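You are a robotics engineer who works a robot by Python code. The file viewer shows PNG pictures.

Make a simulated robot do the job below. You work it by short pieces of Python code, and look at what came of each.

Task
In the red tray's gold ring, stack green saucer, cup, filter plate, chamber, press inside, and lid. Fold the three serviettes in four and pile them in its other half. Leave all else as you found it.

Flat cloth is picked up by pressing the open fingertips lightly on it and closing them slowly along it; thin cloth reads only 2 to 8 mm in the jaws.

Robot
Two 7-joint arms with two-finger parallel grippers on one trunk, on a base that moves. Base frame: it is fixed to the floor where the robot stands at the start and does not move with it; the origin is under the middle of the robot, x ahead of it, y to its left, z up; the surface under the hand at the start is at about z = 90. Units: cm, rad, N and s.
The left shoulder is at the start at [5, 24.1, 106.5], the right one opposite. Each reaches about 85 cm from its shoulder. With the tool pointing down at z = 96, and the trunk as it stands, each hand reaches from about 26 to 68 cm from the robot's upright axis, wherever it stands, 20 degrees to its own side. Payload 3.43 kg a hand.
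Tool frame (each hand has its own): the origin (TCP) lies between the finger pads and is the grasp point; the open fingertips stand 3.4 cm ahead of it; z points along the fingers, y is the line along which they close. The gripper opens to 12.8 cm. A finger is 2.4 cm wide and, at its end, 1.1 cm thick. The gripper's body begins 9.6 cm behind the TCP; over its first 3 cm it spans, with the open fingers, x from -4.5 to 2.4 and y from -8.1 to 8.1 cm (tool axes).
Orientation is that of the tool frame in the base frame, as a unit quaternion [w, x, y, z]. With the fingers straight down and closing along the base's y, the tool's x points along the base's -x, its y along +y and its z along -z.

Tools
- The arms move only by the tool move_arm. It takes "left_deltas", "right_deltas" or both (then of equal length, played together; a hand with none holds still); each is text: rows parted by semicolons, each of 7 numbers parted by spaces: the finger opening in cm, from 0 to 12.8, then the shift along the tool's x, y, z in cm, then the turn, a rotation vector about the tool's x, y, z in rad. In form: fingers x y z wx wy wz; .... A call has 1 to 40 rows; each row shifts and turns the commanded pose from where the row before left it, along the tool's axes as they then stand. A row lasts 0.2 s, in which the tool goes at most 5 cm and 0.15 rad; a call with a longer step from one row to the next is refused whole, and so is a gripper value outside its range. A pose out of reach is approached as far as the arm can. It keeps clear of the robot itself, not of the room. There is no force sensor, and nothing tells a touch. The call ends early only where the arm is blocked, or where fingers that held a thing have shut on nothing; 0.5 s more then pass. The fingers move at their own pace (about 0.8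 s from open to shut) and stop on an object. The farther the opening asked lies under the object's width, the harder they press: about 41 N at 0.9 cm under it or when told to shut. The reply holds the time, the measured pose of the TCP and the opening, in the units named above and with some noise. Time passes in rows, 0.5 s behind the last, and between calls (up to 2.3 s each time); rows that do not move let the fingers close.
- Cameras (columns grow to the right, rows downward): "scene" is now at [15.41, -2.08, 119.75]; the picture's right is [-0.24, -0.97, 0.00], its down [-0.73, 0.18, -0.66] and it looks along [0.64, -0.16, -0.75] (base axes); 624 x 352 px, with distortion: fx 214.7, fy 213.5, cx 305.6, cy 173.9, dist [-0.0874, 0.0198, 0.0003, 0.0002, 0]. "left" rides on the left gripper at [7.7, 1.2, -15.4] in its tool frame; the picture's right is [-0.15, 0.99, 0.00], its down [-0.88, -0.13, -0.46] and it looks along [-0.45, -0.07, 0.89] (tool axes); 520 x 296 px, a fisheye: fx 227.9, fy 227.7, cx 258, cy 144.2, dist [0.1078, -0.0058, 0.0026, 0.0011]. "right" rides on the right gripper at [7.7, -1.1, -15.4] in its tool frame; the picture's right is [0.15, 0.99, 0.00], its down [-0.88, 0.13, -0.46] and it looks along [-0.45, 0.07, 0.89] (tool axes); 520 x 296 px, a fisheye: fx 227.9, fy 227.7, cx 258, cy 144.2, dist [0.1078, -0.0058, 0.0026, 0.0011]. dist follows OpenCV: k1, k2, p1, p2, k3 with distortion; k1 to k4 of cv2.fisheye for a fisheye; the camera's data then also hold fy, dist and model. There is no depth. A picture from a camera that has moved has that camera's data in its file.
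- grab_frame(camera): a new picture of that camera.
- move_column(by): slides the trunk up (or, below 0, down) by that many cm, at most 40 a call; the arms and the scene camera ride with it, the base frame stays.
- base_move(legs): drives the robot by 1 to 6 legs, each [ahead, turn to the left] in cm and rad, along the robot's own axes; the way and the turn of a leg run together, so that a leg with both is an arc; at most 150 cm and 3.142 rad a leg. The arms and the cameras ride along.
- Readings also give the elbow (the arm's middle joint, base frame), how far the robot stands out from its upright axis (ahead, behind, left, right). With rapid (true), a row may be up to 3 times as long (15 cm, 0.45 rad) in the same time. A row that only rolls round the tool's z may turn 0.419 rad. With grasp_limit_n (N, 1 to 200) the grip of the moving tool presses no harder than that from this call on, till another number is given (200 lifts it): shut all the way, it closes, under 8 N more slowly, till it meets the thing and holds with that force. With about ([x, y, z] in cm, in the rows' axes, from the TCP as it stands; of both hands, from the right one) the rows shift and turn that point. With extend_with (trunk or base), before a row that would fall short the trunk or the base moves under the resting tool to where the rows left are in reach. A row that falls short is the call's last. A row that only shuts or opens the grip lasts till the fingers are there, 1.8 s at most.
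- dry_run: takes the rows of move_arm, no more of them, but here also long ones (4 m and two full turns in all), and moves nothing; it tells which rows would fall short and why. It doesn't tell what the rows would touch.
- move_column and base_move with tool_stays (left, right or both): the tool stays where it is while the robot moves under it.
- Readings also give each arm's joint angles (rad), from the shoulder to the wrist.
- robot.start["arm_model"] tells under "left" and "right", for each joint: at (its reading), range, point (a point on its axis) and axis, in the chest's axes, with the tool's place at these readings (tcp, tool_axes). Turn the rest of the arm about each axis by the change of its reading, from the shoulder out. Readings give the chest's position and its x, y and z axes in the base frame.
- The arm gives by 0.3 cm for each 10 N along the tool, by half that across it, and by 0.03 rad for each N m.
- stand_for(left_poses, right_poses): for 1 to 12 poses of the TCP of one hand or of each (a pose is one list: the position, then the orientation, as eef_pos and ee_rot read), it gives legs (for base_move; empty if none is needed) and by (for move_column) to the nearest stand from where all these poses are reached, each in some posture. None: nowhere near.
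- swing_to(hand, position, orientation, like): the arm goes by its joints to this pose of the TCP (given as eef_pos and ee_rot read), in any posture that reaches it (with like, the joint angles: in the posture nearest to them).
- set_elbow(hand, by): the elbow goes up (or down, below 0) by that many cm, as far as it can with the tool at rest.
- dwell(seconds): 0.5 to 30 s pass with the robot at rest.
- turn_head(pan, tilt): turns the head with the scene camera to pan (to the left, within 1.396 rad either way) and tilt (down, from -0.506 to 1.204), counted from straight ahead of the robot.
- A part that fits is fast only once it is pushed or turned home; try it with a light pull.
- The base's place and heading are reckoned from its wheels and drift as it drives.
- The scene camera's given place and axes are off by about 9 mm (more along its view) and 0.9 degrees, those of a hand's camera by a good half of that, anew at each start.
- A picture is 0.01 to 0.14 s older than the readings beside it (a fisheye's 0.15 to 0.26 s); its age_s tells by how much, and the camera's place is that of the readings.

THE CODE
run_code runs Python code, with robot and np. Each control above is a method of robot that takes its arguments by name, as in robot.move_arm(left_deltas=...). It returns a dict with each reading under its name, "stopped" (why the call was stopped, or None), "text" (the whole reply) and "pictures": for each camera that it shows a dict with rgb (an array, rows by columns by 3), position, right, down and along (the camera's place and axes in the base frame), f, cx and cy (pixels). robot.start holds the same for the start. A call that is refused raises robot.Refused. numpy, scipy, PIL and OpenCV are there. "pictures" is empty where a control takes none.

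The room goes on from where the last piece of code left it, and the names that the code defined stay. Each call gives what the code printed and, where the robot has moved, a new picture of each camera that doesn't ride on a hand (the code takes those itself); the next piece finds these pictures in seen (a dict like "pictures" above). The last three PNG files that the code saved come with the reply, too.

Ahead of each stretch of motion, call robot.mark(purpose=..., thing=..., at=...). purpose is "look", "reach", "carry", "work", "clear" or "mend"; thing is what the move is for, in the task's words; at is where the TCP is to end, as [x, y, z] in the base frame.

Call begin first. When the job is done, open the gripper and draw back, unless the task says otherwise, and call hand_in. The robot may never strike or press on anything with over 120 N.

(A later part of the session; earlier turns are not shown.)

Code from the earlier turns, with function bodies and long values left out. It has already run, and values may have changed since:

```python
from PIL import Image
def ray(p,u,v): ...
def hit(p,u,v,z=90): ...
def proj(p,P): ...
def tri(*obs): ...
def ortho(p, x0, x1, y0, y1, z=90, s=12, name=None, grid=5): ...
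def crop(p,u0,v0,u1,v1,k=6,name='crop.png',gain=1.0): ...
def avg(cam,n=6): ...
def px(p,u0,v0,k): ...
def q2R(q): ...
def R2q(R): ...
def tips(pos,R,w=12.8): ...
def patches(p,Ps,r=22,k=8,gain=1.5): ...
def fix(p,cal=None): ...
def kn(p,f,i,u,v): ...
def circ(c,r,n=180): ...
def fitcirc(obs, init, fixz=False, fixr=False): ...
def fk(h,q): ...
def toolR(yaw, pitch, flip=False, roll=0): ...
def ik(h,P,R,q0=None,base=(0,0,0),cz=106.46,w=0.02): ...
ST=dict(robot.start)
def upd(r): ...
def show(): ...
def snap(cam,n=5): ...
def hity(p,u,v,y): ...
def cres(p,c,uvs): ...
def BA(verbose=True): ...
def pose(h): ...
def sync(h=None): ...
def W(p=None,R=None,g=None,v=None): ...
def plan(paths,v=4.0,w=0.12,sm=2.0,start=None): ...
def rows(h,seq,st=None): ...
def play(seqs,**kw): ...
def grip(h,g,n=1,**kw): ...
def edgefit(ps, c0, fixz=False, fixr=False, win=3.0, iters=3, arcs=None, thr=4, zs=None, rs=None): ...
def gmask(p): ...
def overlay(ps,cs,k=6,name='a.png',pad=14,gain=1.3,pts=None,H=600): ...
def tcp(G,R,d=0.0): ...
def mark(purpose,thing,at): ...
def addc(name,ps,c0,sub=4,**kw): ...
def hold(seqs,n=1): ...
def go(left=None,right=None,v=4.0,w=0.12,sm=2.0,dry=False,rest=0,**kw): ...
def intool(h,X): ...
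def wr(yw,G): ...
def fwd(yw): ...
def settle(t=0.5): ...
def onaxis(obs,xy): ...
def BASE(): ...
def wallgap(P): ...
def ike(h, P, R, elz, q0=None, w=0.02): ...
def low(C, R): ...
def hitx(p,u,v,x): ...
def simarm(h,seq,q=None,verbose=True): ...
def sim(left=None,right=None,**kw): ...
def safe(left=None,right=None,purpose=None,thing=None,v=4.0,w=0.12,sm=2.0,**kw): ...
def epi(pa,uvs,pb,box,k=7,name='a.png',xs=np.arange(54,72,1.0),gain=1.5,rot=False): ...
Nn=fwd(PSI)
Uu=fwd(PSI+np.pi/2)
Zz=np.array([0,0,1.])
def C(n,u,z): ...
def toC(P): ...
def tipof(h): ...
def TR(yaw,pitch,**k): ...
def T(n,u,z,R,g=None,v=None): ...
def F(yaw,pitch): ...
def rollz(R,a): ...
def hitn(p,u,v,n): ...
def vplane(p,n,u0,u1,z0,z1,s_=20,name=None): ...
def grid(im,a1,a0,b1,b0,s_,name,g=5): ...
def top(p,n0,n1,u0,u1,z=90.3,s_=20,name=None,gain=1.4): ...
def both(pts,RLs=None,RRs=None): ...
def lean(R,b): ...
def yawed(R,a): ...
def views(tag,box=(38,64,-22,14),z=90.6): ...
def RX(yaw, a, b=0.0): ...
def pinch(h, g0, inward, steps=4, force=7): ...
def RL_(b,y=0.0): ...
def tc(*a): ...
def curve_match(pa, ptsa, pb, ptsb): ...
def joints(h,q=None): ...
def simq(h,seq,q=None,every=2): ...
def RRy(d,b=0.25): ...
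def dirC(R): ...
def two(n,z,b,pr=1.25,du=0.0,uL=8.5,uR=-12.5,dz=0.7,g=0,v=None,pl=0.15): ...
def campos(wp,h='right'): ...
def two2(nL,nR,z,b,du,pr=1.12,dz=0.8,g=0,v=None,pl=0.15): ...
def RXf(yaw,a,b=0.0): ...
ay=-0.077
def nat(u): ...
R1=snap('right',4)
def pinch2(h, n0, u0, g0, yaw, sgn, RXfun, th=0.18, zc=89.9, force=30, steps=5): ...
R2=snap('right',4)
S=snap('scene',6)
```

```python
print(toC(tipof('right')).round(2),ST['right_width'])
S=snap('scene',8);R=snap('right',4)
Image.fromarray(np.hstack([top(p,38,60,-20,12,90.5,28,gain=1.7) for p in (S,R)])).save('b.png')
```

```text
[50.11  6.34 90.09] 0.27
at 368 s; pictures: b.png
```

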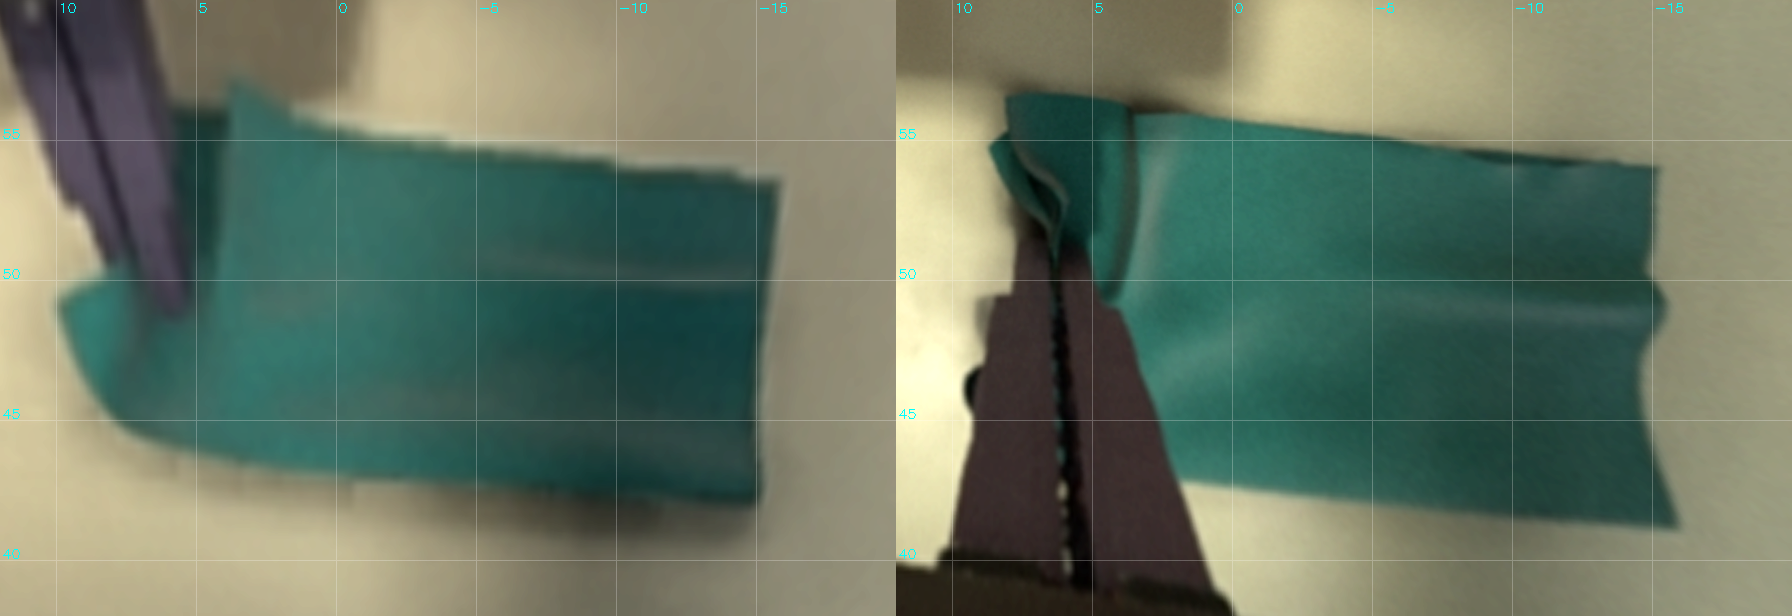

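```python
def nat(u): return 50.1+(u-6.3)*0.083
path=[T(nat(5.6),5.6,93.2,RXf(ay,-0.04),0,1.8),T(nat(2.6),2.6,96.8,RXf(ay,0.08)),T(nat(-2.6),-2.6,98.6,RXf(ay,0.27)),T(nat(-8.3),-8.3,96.6,RXf(ay,0.48)),T(nat(-12.4),-12.4,92.6,RXf(ay,0.6),None,1.8)]
ok=safe(right=path,purpose='work',thing='teal serviette',v=2.4,rest=2)
S=snap('scene',8);R=snap('right',4)
Image.fromarray(np.hstack([top(p,38,60,-20,4,90.8,36,gain=1.7) for p in (S,R)])).save('b.png')
Image.fromarray(np.hstack([crop(R,160,20,380,210,4,None,1.7),crop(S,295,135,395,211,10,None,1.7)])).save('c.png')
```

```text
right maxerr 0.01 gap min 71.8 end 102.8 elbow [ 26. -52. 120.] q [ 1.69  0.91 -1.85  1.73 -1.07  0.95  0.69] margins [1.04 0.21 0.56 0.78 1.71 0.62 1.83]
15 rows: every row is in reach
right n 17 at [ 53.24 -22.28  95.31] err [ 0.07 -0.01 -0.1 ] rot err 0.005 w 0.27 elbow [26.0, -52.0, 120.4]
at 372 s; pictures: scene, b.png, c.png
```

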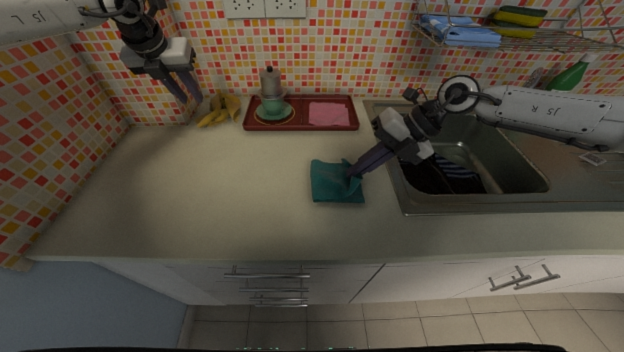

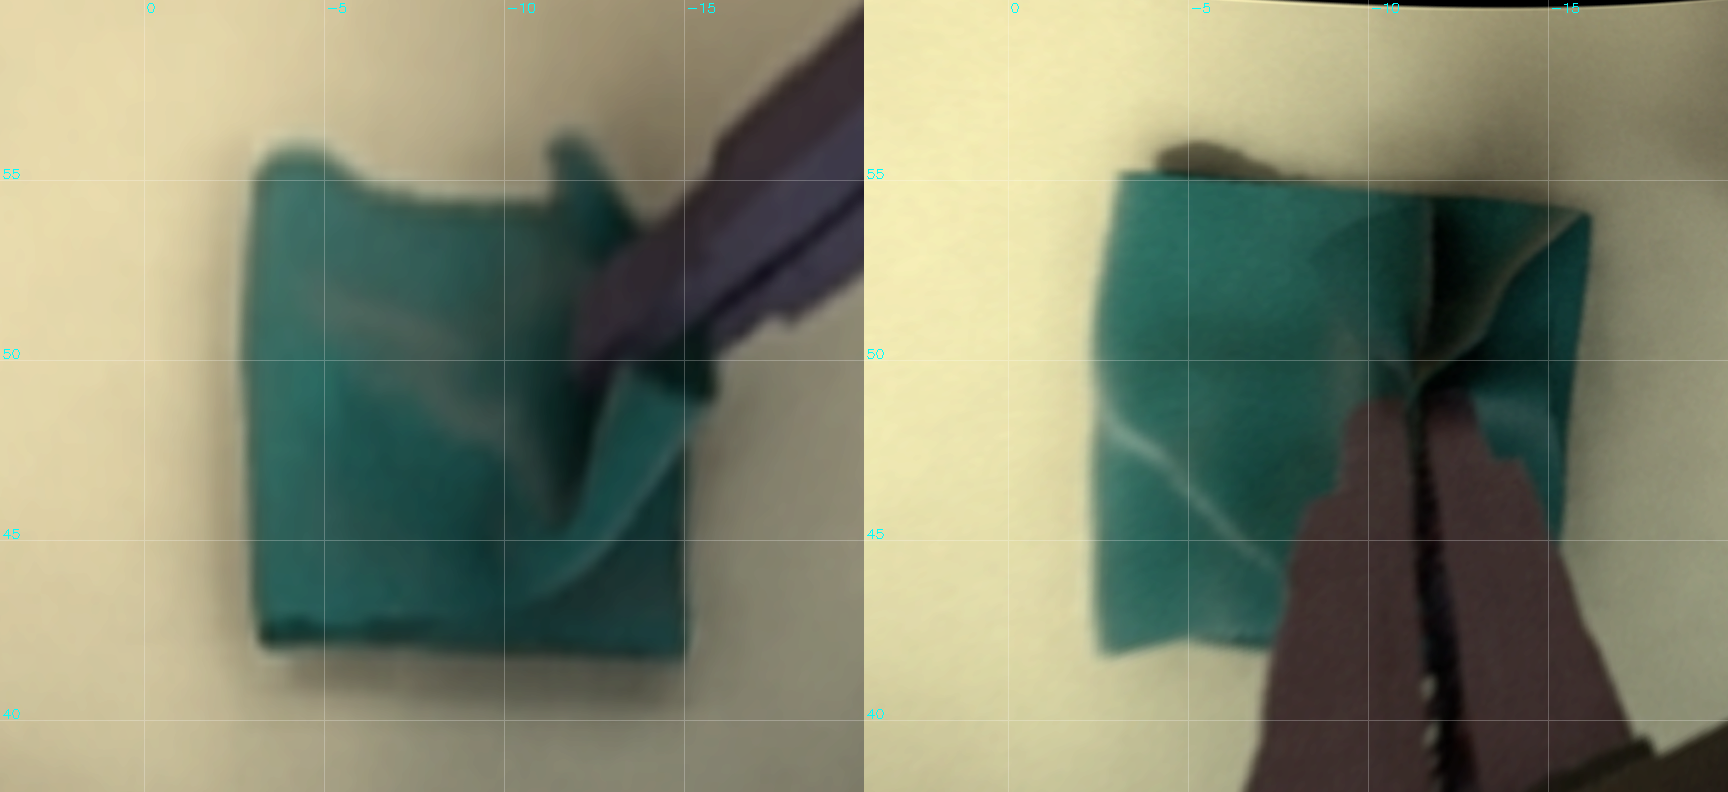

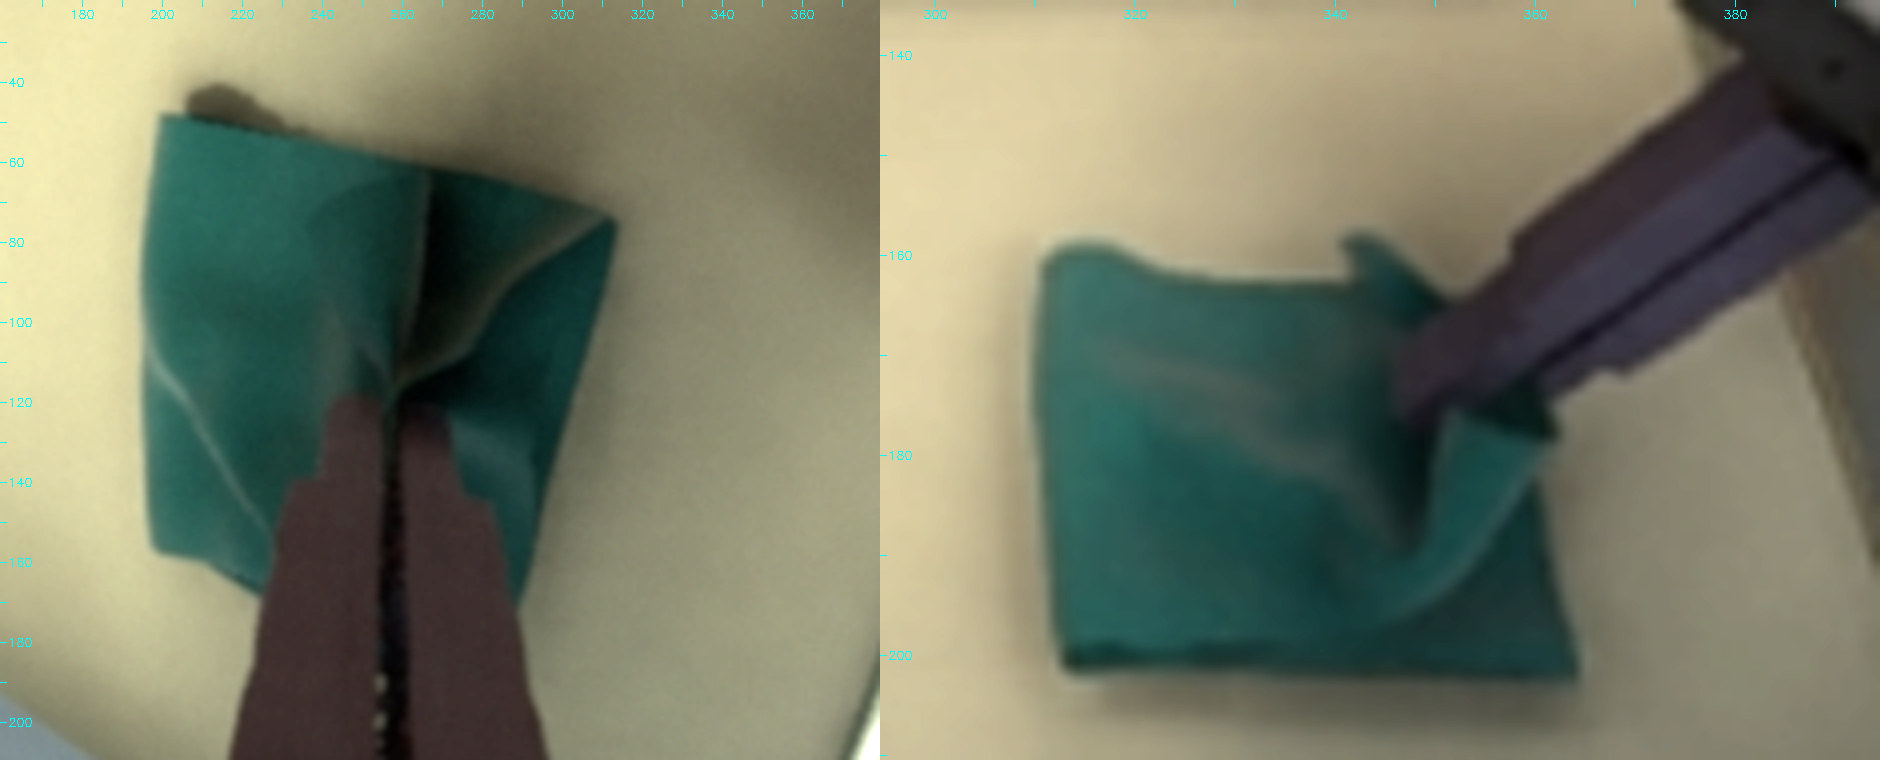

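```python
R7=RXf(ay,0.75)
go(right=[T(nat(-12.9)-0.2,-12.9,92.5,R7,0,1.0)],sm=1,w=0.1)
mark('clear','teal serviette',tcp(C(48.7,-10.0,99.0),RXf(ay,0.2)))
grip('right',1.7,n=2)
path=[T(48.0,-16.5,93.6,R7,1.7,1.5),T(48.2,-16.5,97.5,RXf(ay,0.5),3.0),T(48.7,-10.0,99.0,RXf(ay,0.2),4.0)]
ok=safe(right=path,v=2.5,rest=2)
S=snap('scene',8);R=snap('right',4)
Image.fromarray(np.hstack([top(p,38,60,-20,4,90.8,36,gain=1.7) for p in (S,R)])).save('b.png')
Image.fromarray(np.hstack([crop(R,160,20,380,210,4,None,1.7),crop(S,295,135,395,211,10,None,1.7)])).save('c.png')
```

```text
right n 3 at [ 52.82 -23.19  94.84] err [ 0.04 -0.07 -0.15] rot err 0.005 w 0.27 elbow [23.7, -53.4, 118.2]
right n 2 at [ 52.83 -23.17  94.87] err [ 0.05 -0.05 -0.12] rot err 0.005 w 1.75 elbow [23.7, -53.4, 118.2]
right maxerr 0.02 gap min 94.9 end 94.9 elbow [ 32. -45. 128.] q [ 1.94  0.58 -1.86  1.63 -1.17  1.3   1.06] margins [1.03 0.98 0.71 0.78 1.69 0.71 1.95]
10 rows: every row is in reach
right n 12 at [ 53.98 -18.7  102.24] err [ 0.07 -0.   -0.09] rot err 0.005 w 3.95 elbow [32.0, -44.6, 127.9]
at 376 s; pictures: scene, b.png, c.png
```

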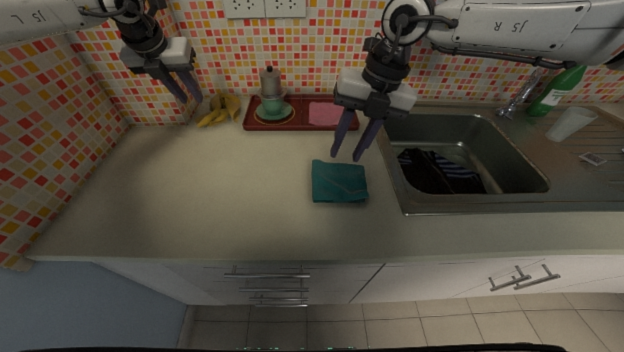

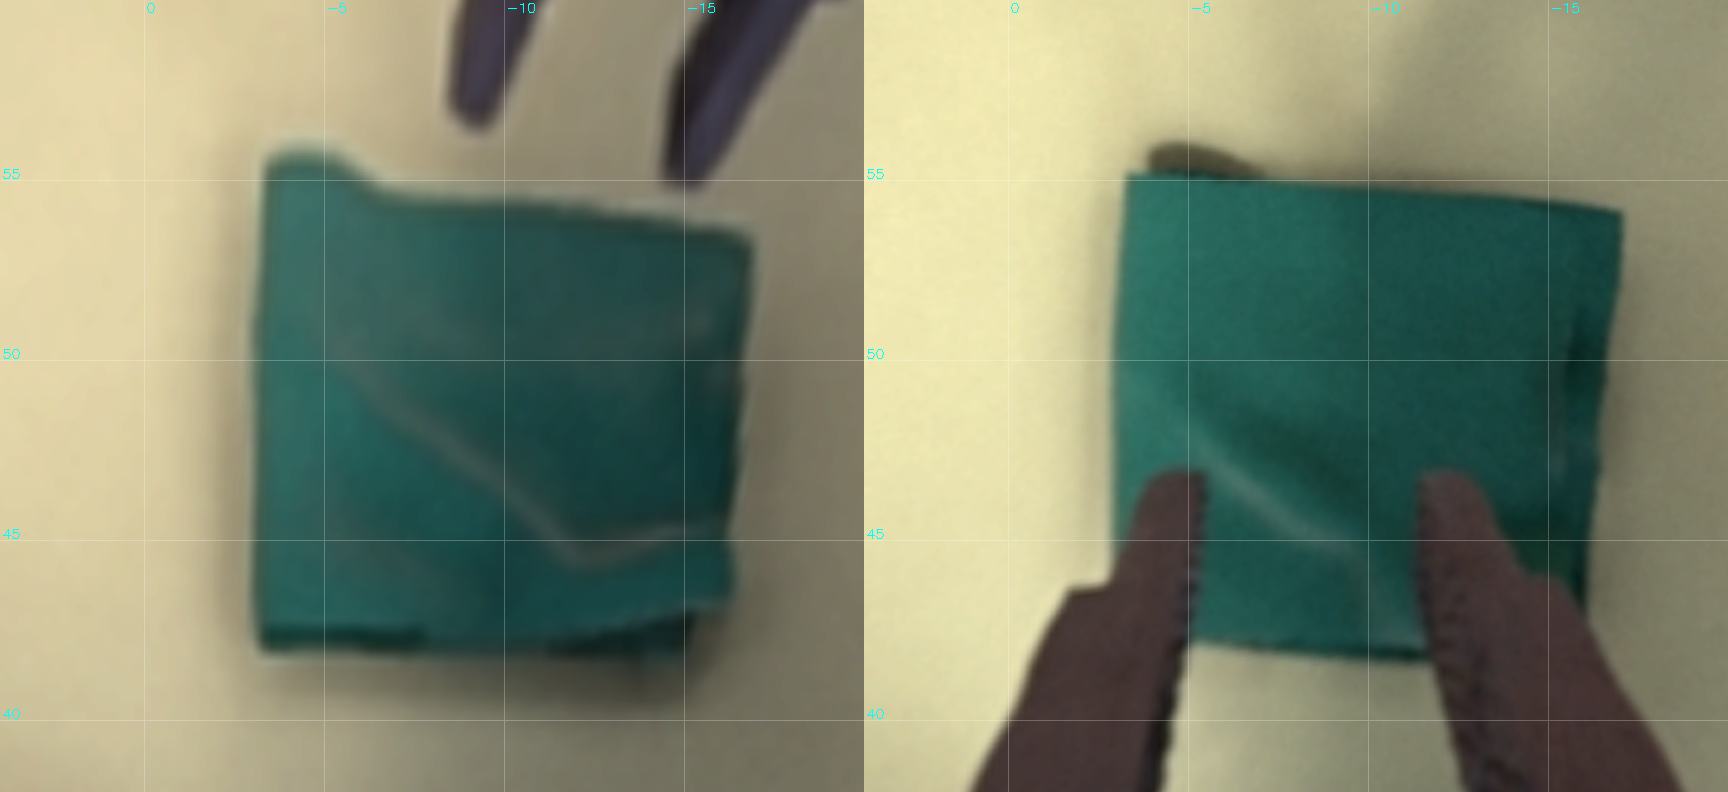

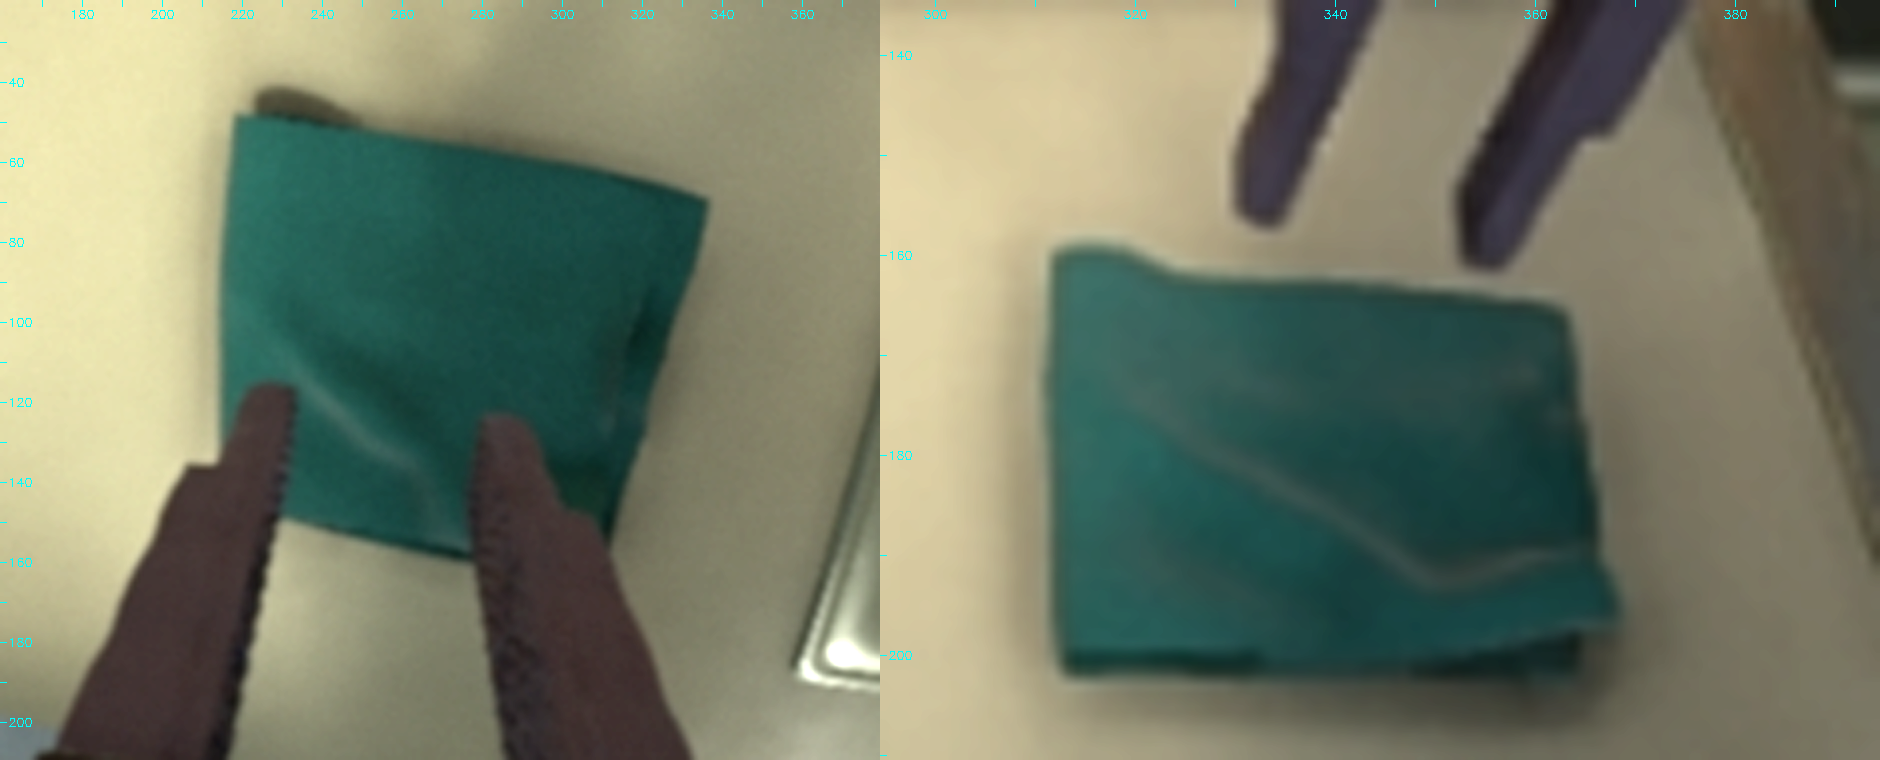

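```python
ay=-0.05;dLw=np.sin(-ay)*Nn+np.cos(ay)*Uu
Rk=RXf(ay,0.0)
ok=safe(right=[T(48.5,-4.1,94.5,Rk,4.0),T(48.5,-4.1,90.12,Rk,4.0,1.6)],purpose='reach',thing='teal serviette',v=3.0,rest=1)
R1=snap('right',2)
if ok:
    pinch('right',4.0,-dLw,steps=4,force=22)
    mark('carry','teal serviette',tcp(C(73.3,-9.3,93.8),RL_(0.65)))
    go(right=[T(48.4,-6.7,94.0,Rk,0,1.5)],grasp_limit_n=25,rest=1)
R2=snap('right',4);S=snap('scene',6)
Image.fromarray(np.hstack([crop(p,140,0,380,210,4,None,1.7) for p in (R1,R2)])).save('c.png')
_=crop(S,290,135,390,215,10,'a.png',1.7)
```

```text
right maxerr 0.02 gap min 84.9 end 84.9 elbow [ 38. -35. 126.] q [ 1.83  0.23 -1.98  1.47 -1.27  1.27  1.19] margins [1.02 0.63 0.59 0.89 1.59 0.68 1.81]
8 rows: every row is in reach
right n 9 at [ 54.73 -12.09  93.6 ] err [0.09 0.07 0.08] rot err 0.007 w 3.95 elbow [37.7, -35.4, 125.4]
right n 8 at [ 54.44 -13.82  93.6 ] err [0.12 0.06 0.08] rot err 0.005 w 0.27 elbow [37.1, -36.9, 125.5]
right n 6 at [ 54.27 -14.71  97.33] err [ 0.08  0.02 -0.07] rot err 0.003 w 0.27 elbow [36.2, -37.7, 127.6]
at 382 s; pictures: scene, c.png, a.png
```

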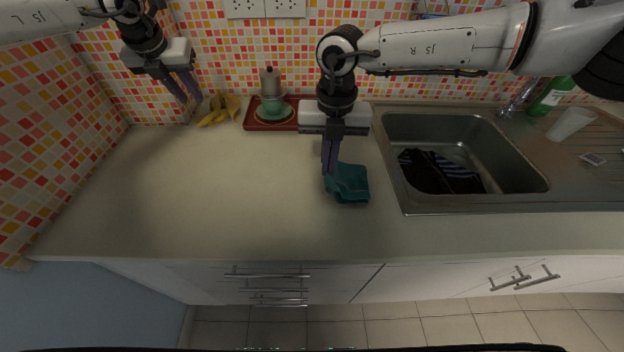

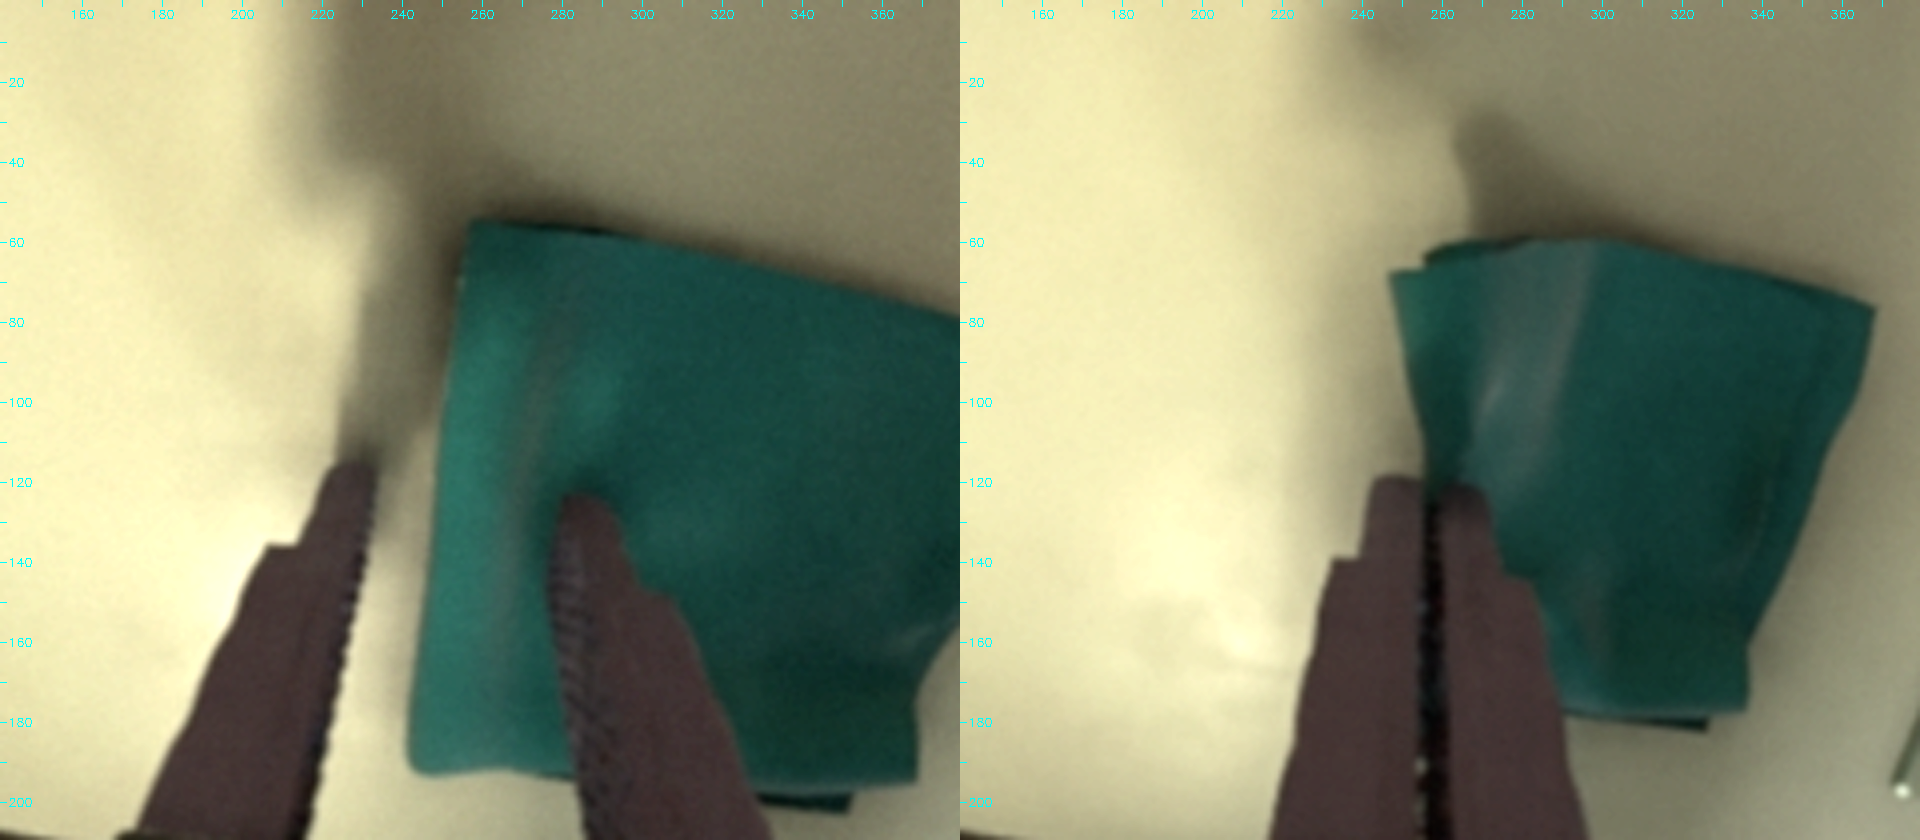

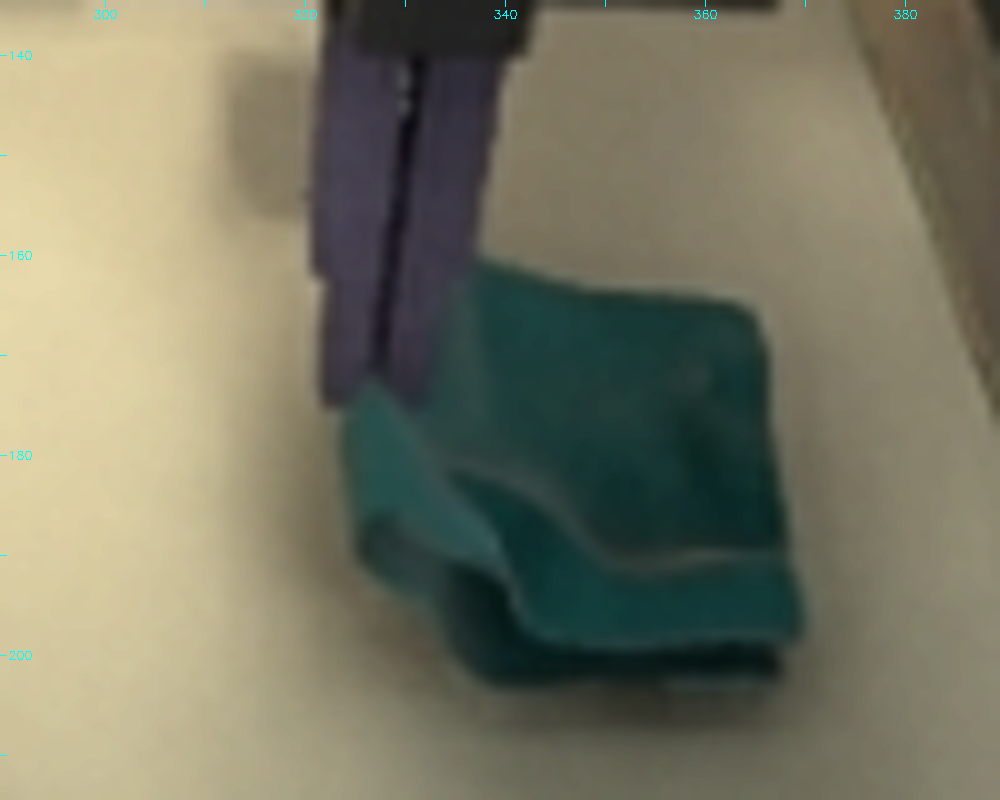

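```python
ok=safe(right=[T(48.6,-9.5,99.5,Rk,0,2.0)],v=2.0,rest=2)
R2=snap('right',4);S=snap('scene',6);L=snap('left',3)
Image.fromarray(np.hstack([crop(R2,190,20,350,210,5,None,1.9),crop(S,300,125,395,220,10,None,1.9)])).save('c.png')
print(proj(L,[C(50,-9,95)]))
```

```text
right maxerr 0.02 gap min 87.7 end 89.8 elbow [ 34. -40. 130.] q [ 2.    0.4  -1.91  1.54 -1.17  1.43  1.09] margins [0.97 0.72 0.62 0.98 1.63 0.58 1.85]
6 rows: every row is in reach
right n 8 at [ 54.09 -17.49 102.82] err [ 0.07  0.04 -0.08] rot err 0.002 w 0.27 elbow [34.3, -39.8, 129.9]
[[495.58212313 210.50431635]]
at 384 s; pictures: scene, c.png
```

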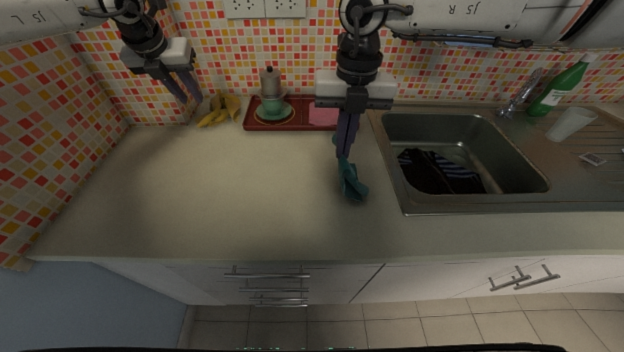

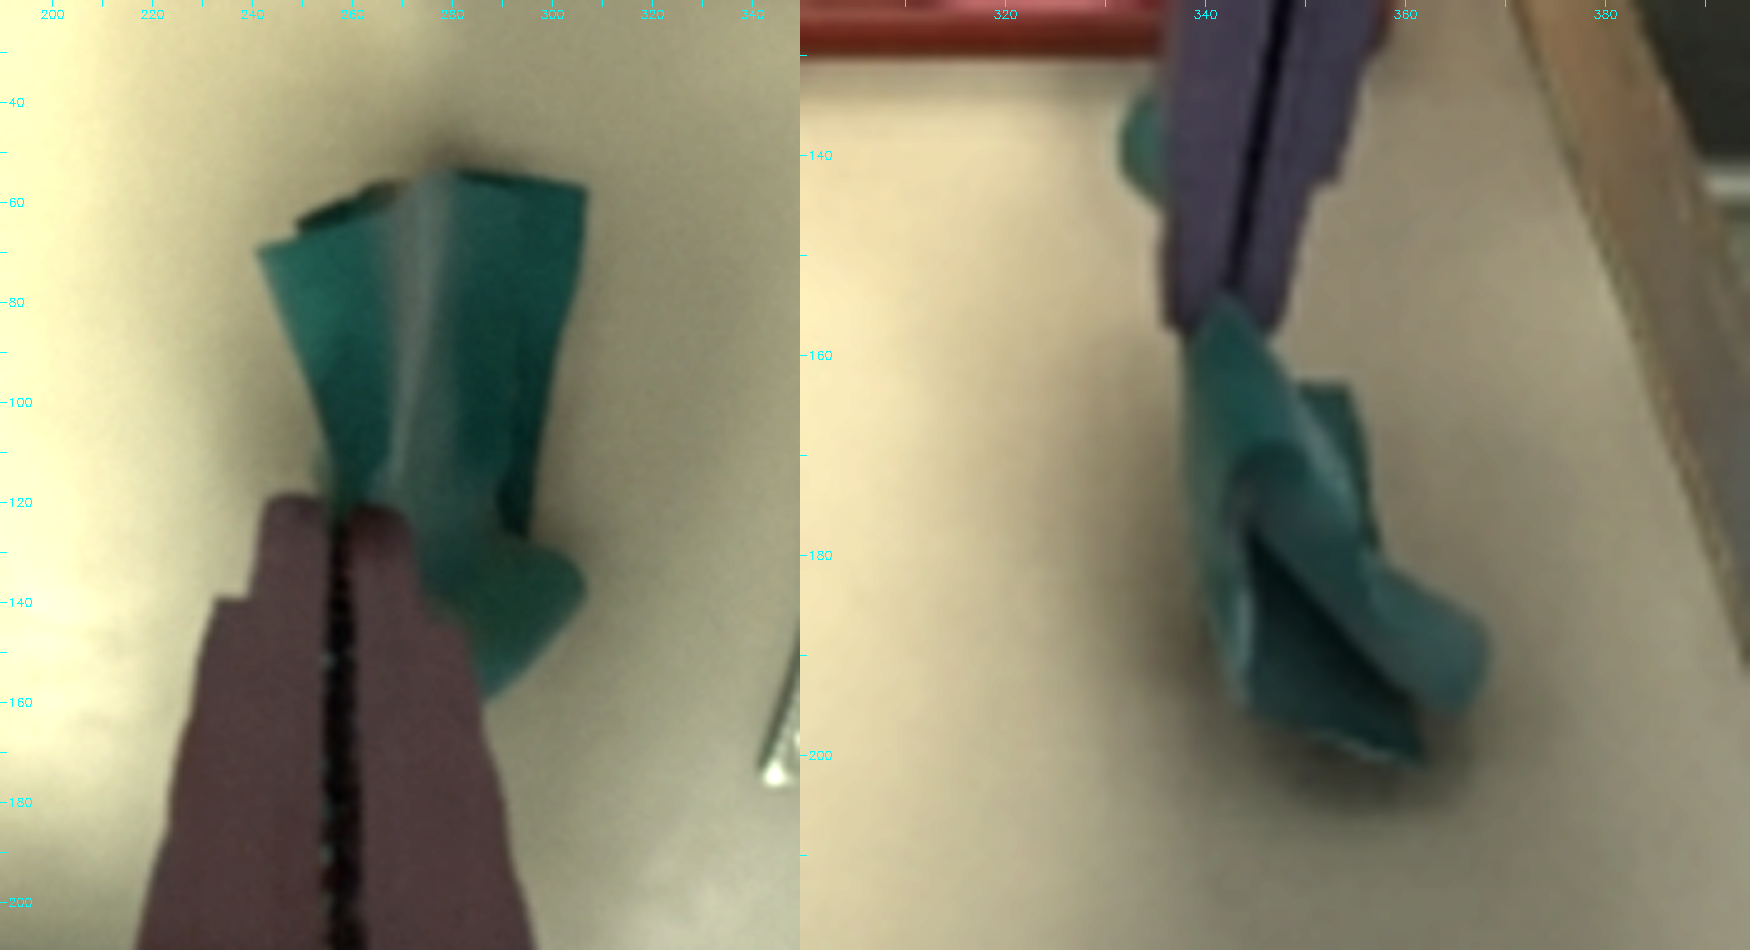

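```python
Ry=F(-0.1,1.2);dy=dirC(Ry);Gy=np.array([76.0,22.1,91.4])
rp=[T(52,-10,104.5,lean(TR(3.3,0),0.1),0),T(64,-9.8,107,lean(TR(4.05,0),0.55),0),T(78,-9.3,107,RL_(0.98),0)]
lp=[T(67.5,27.5,102,F(0.03,0.55),3.4),T(68.5,25,98,F(-0.05,0.9),3.4),T(*(Gy-6.5*dy),Ry,3.4)]
ok=safe(lp,rp,purpose='carry',thing='teal serviette',v=3.2,rest=3)
S=snap('scene',6);R=snap('right',4);L=snap('left',8)
Image.fromarray(np.hstack([crop(R,140,0,380,210,4,None,1.6),crop(S,270,35,390,140,8,None,1.7)])).save('c.png')
_=crop(L,180,20,340,170,7,'a.png',1.6)
print(proj(L,[C(73.9,21,90.1),C(*Gy)]).round(0),ST['left_joint angles'])
```

```text
left maxerr 9.64 gap min 8.8 end 25.4 elbow [26. 26. 90.] q [ 0.27  0.19 -0.02  1.73 -2.81  0.9  -0.06] margins [1.07 0.59 0.63 0.75 0.05 0.8  1.5 ]
right maxerr 0.02 gap min 84.9 end 84.9 elbow [ 37. -35. 128.] q [ 1.92  0.23 -2.08  1.19 -2.06  0.81 -0.25] margins [0.91 0.63 0.49 0.99 0.8  0.53 1.94]
NOT MOVED: model
[[307.  76.]
 [300.  60.]] [1.901, 0.696, -1.84, 1.288, -1.578, 1.234, 0.658]
at 384 s; pictures: c.png, a.png
```

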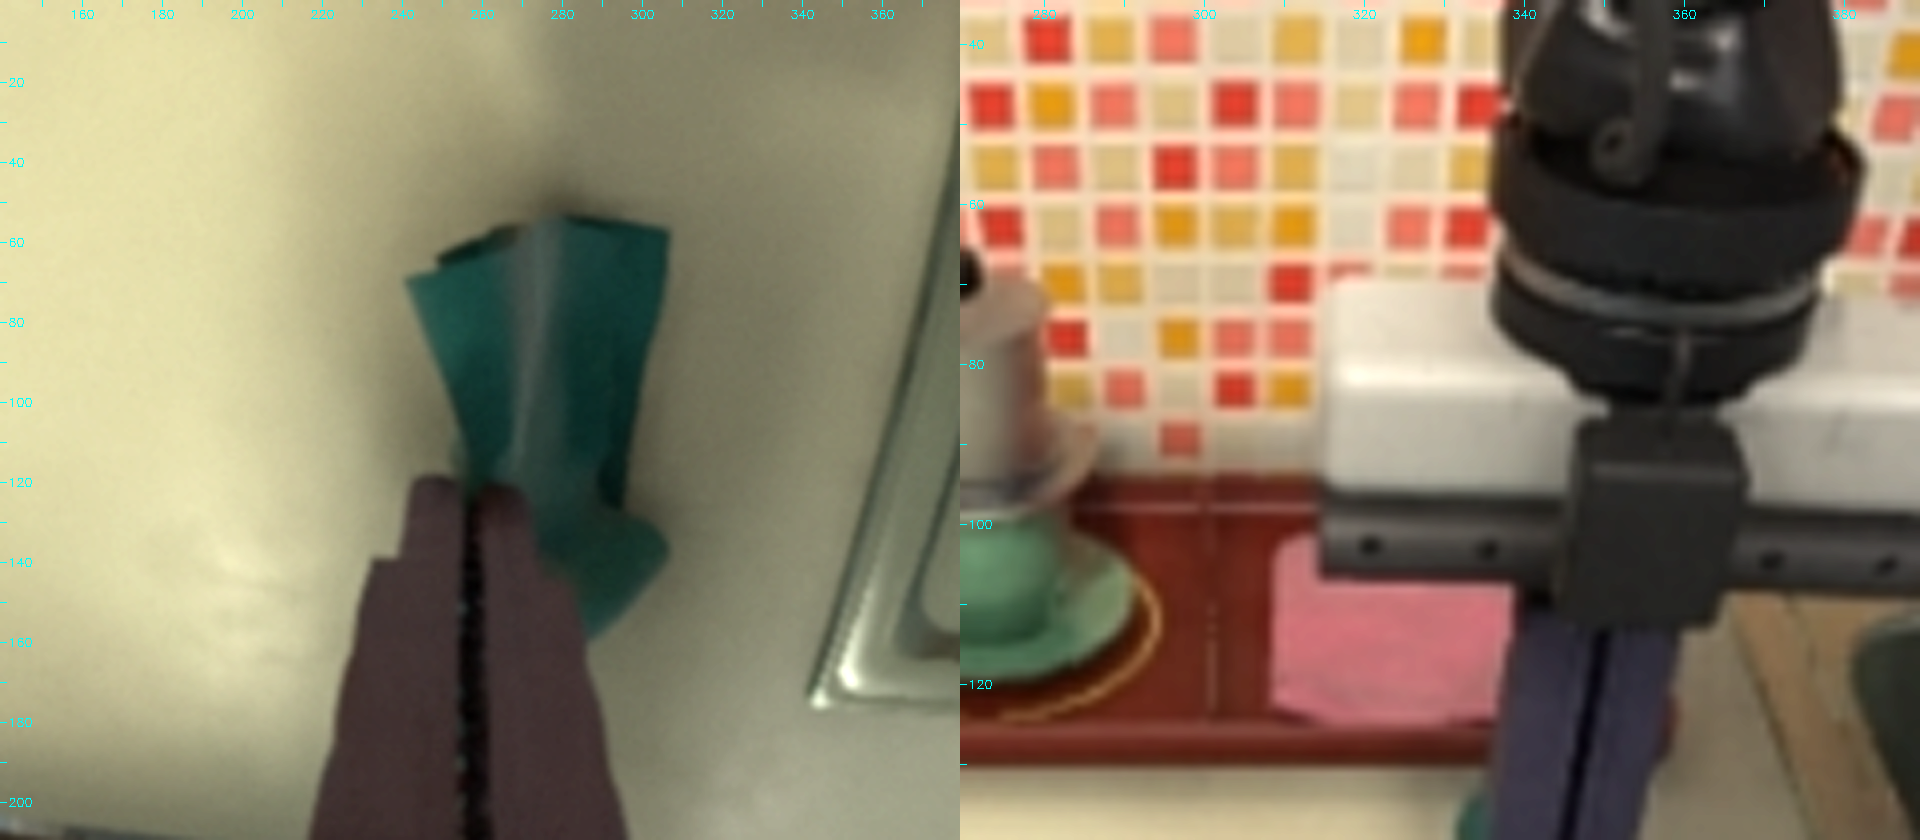

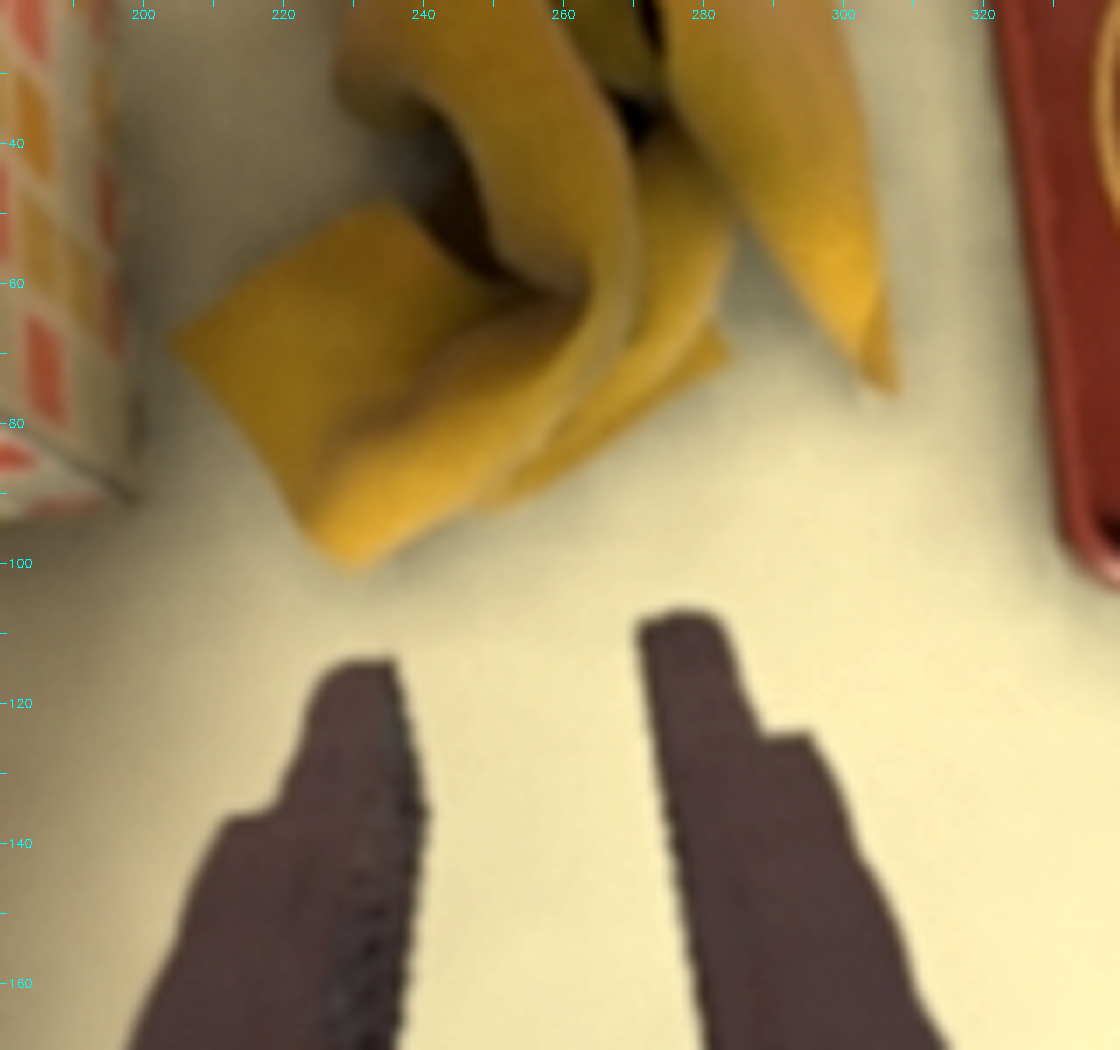

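```python
Ly2=L
ok=safe(right=rp,purpose='carry',thing='teal serviette',v=3.2,rest=3)
S=snap('scene',6);R=snap('right',4);L=snap('left',4)
Image.fromarray(np.hstack([crop(R,140,0,380,210,4,None,1.6),crop(S,270,35,390,140,8,None,1.7)])).save('c.png')
_=crop(L,380,0,520,160,7,'a.png',1.6)
```

```text
right maxerr 0.02 gap min 84.9 end 84.9 elbow [ 37. -35. 128.] q [ 1.92  0.23 -2.08  1.19 -2.06  0.81 -0.25] margins [0.91 0.63 0.49 0.99 0.8  0.53 1.94]
18 rows: every row is in reach
right n 21 at [ 80.48 -20.93 108.77] err [ 0.1  -0.05 -0.12] rot err 0.007 w 0.27 elbow [36.9, -35.1, 128.1]
at 389 s; pictures: scene, c.png, a.png
```

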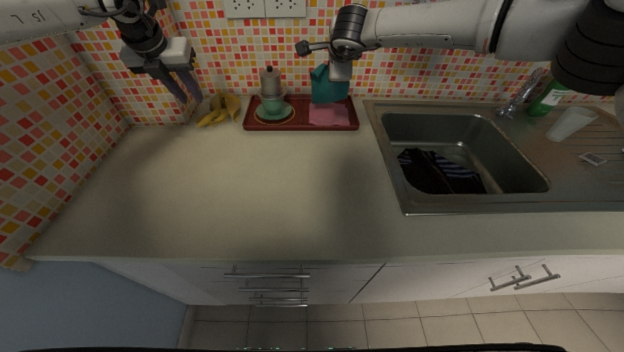

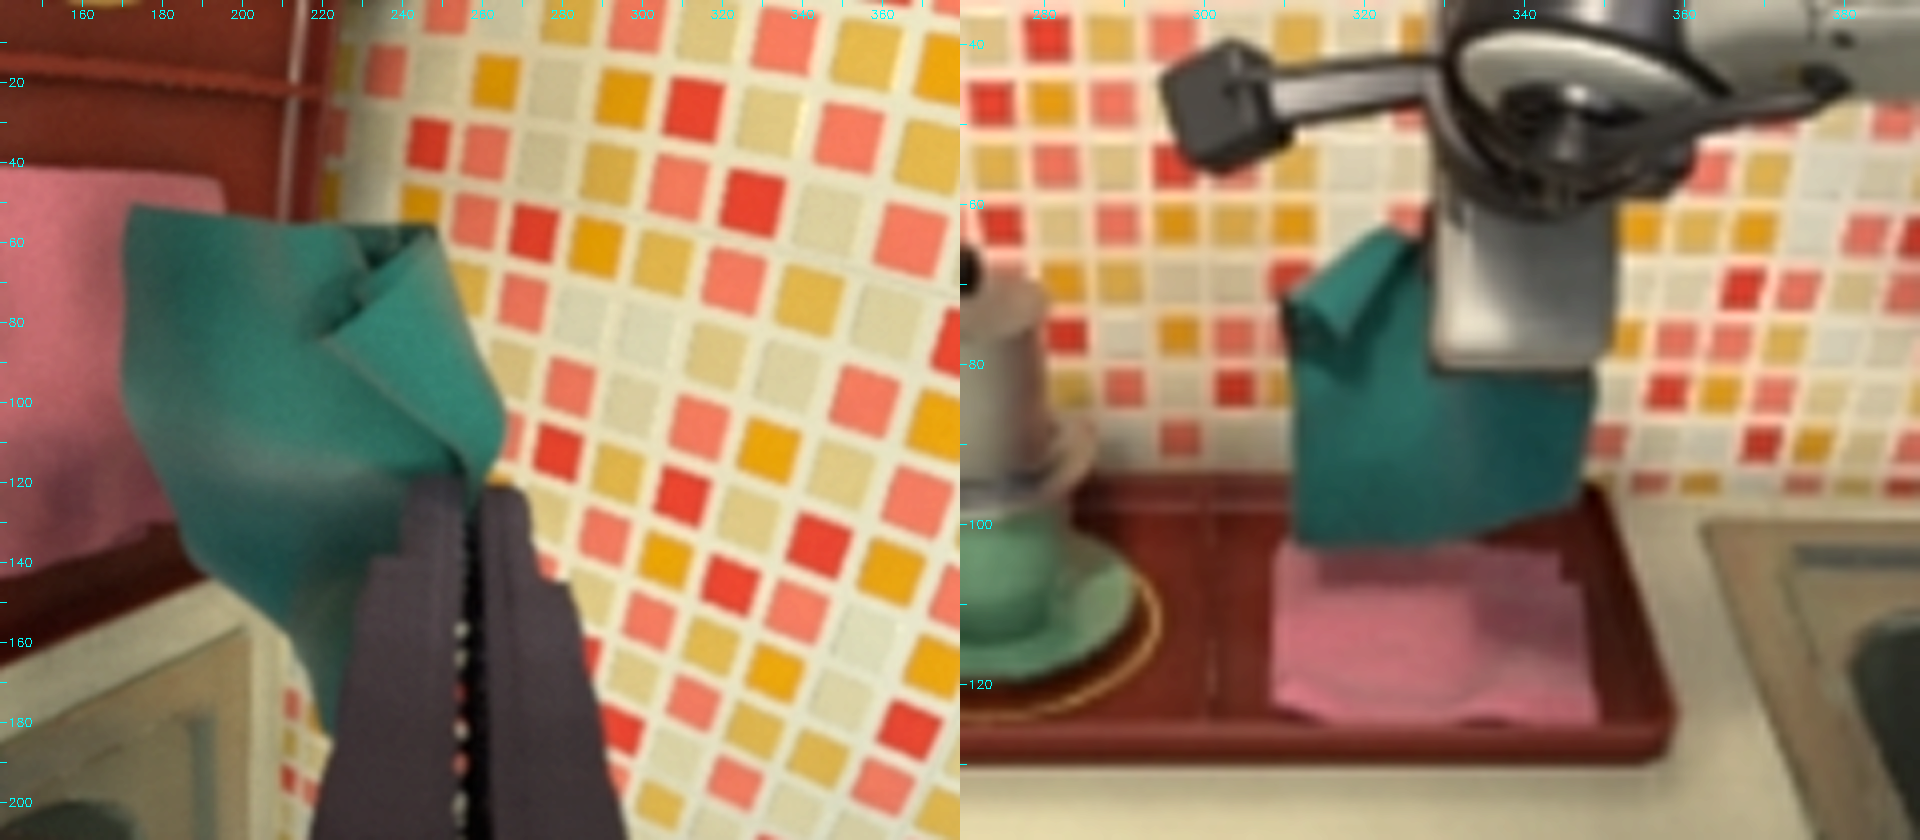

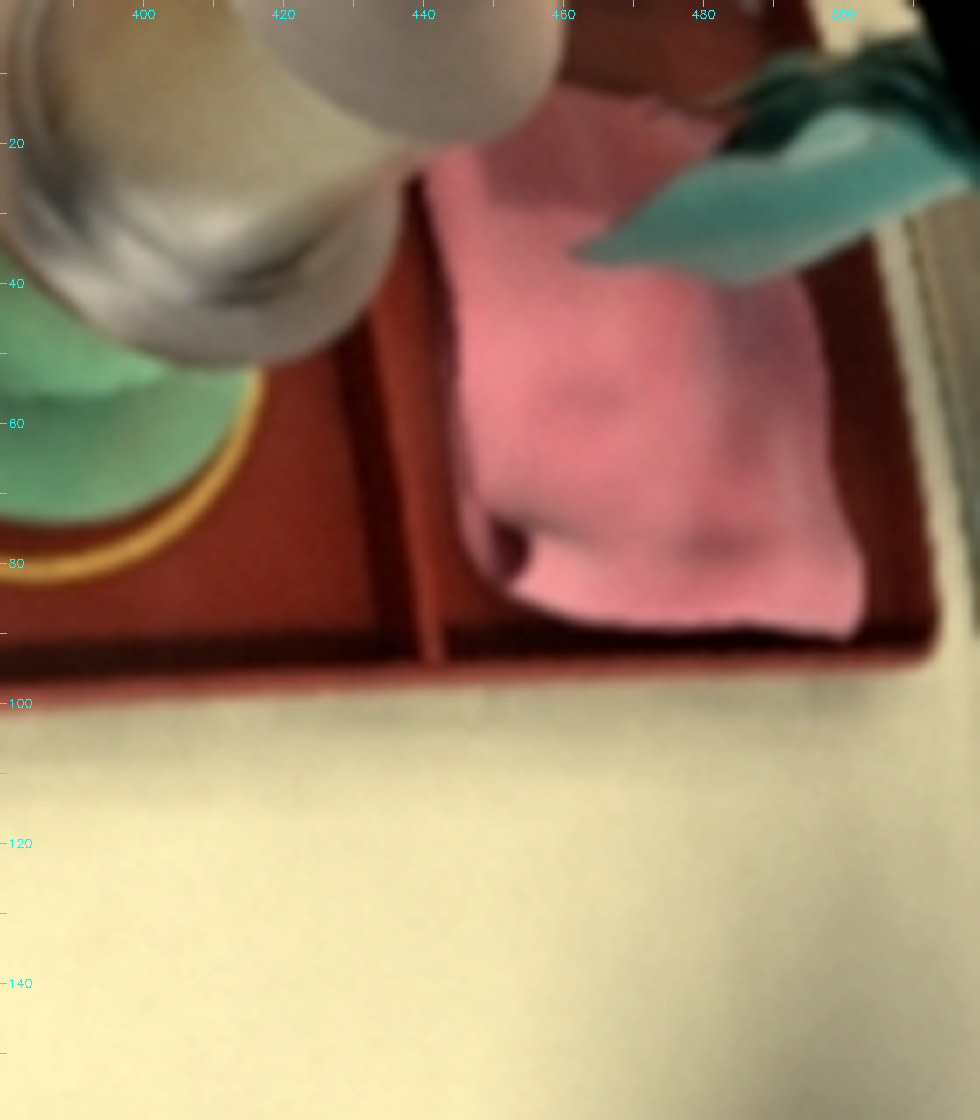

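```python
r=tri((R,172,51),(S,311,103),(L,461,36));print(toC(r[0]).round(1),r[1])
r=tri((R,170,97),(S,329,102.5));print(toC(r[0]).round(1),r[1])
r=tri((R,212,160),(S,347,96.5));print(toC(r[0]).round(1),r[1])
```

```text
[78.3 -3.9 94.5] [0.11, 0.21, 0.12]
[78.2 -9.4 94.6] [0.17, 0.17]
[ 80.8 -16.5  97.3] [1.87, 1.87]
at 389 s; pictures: none, as the robot has not moved
```

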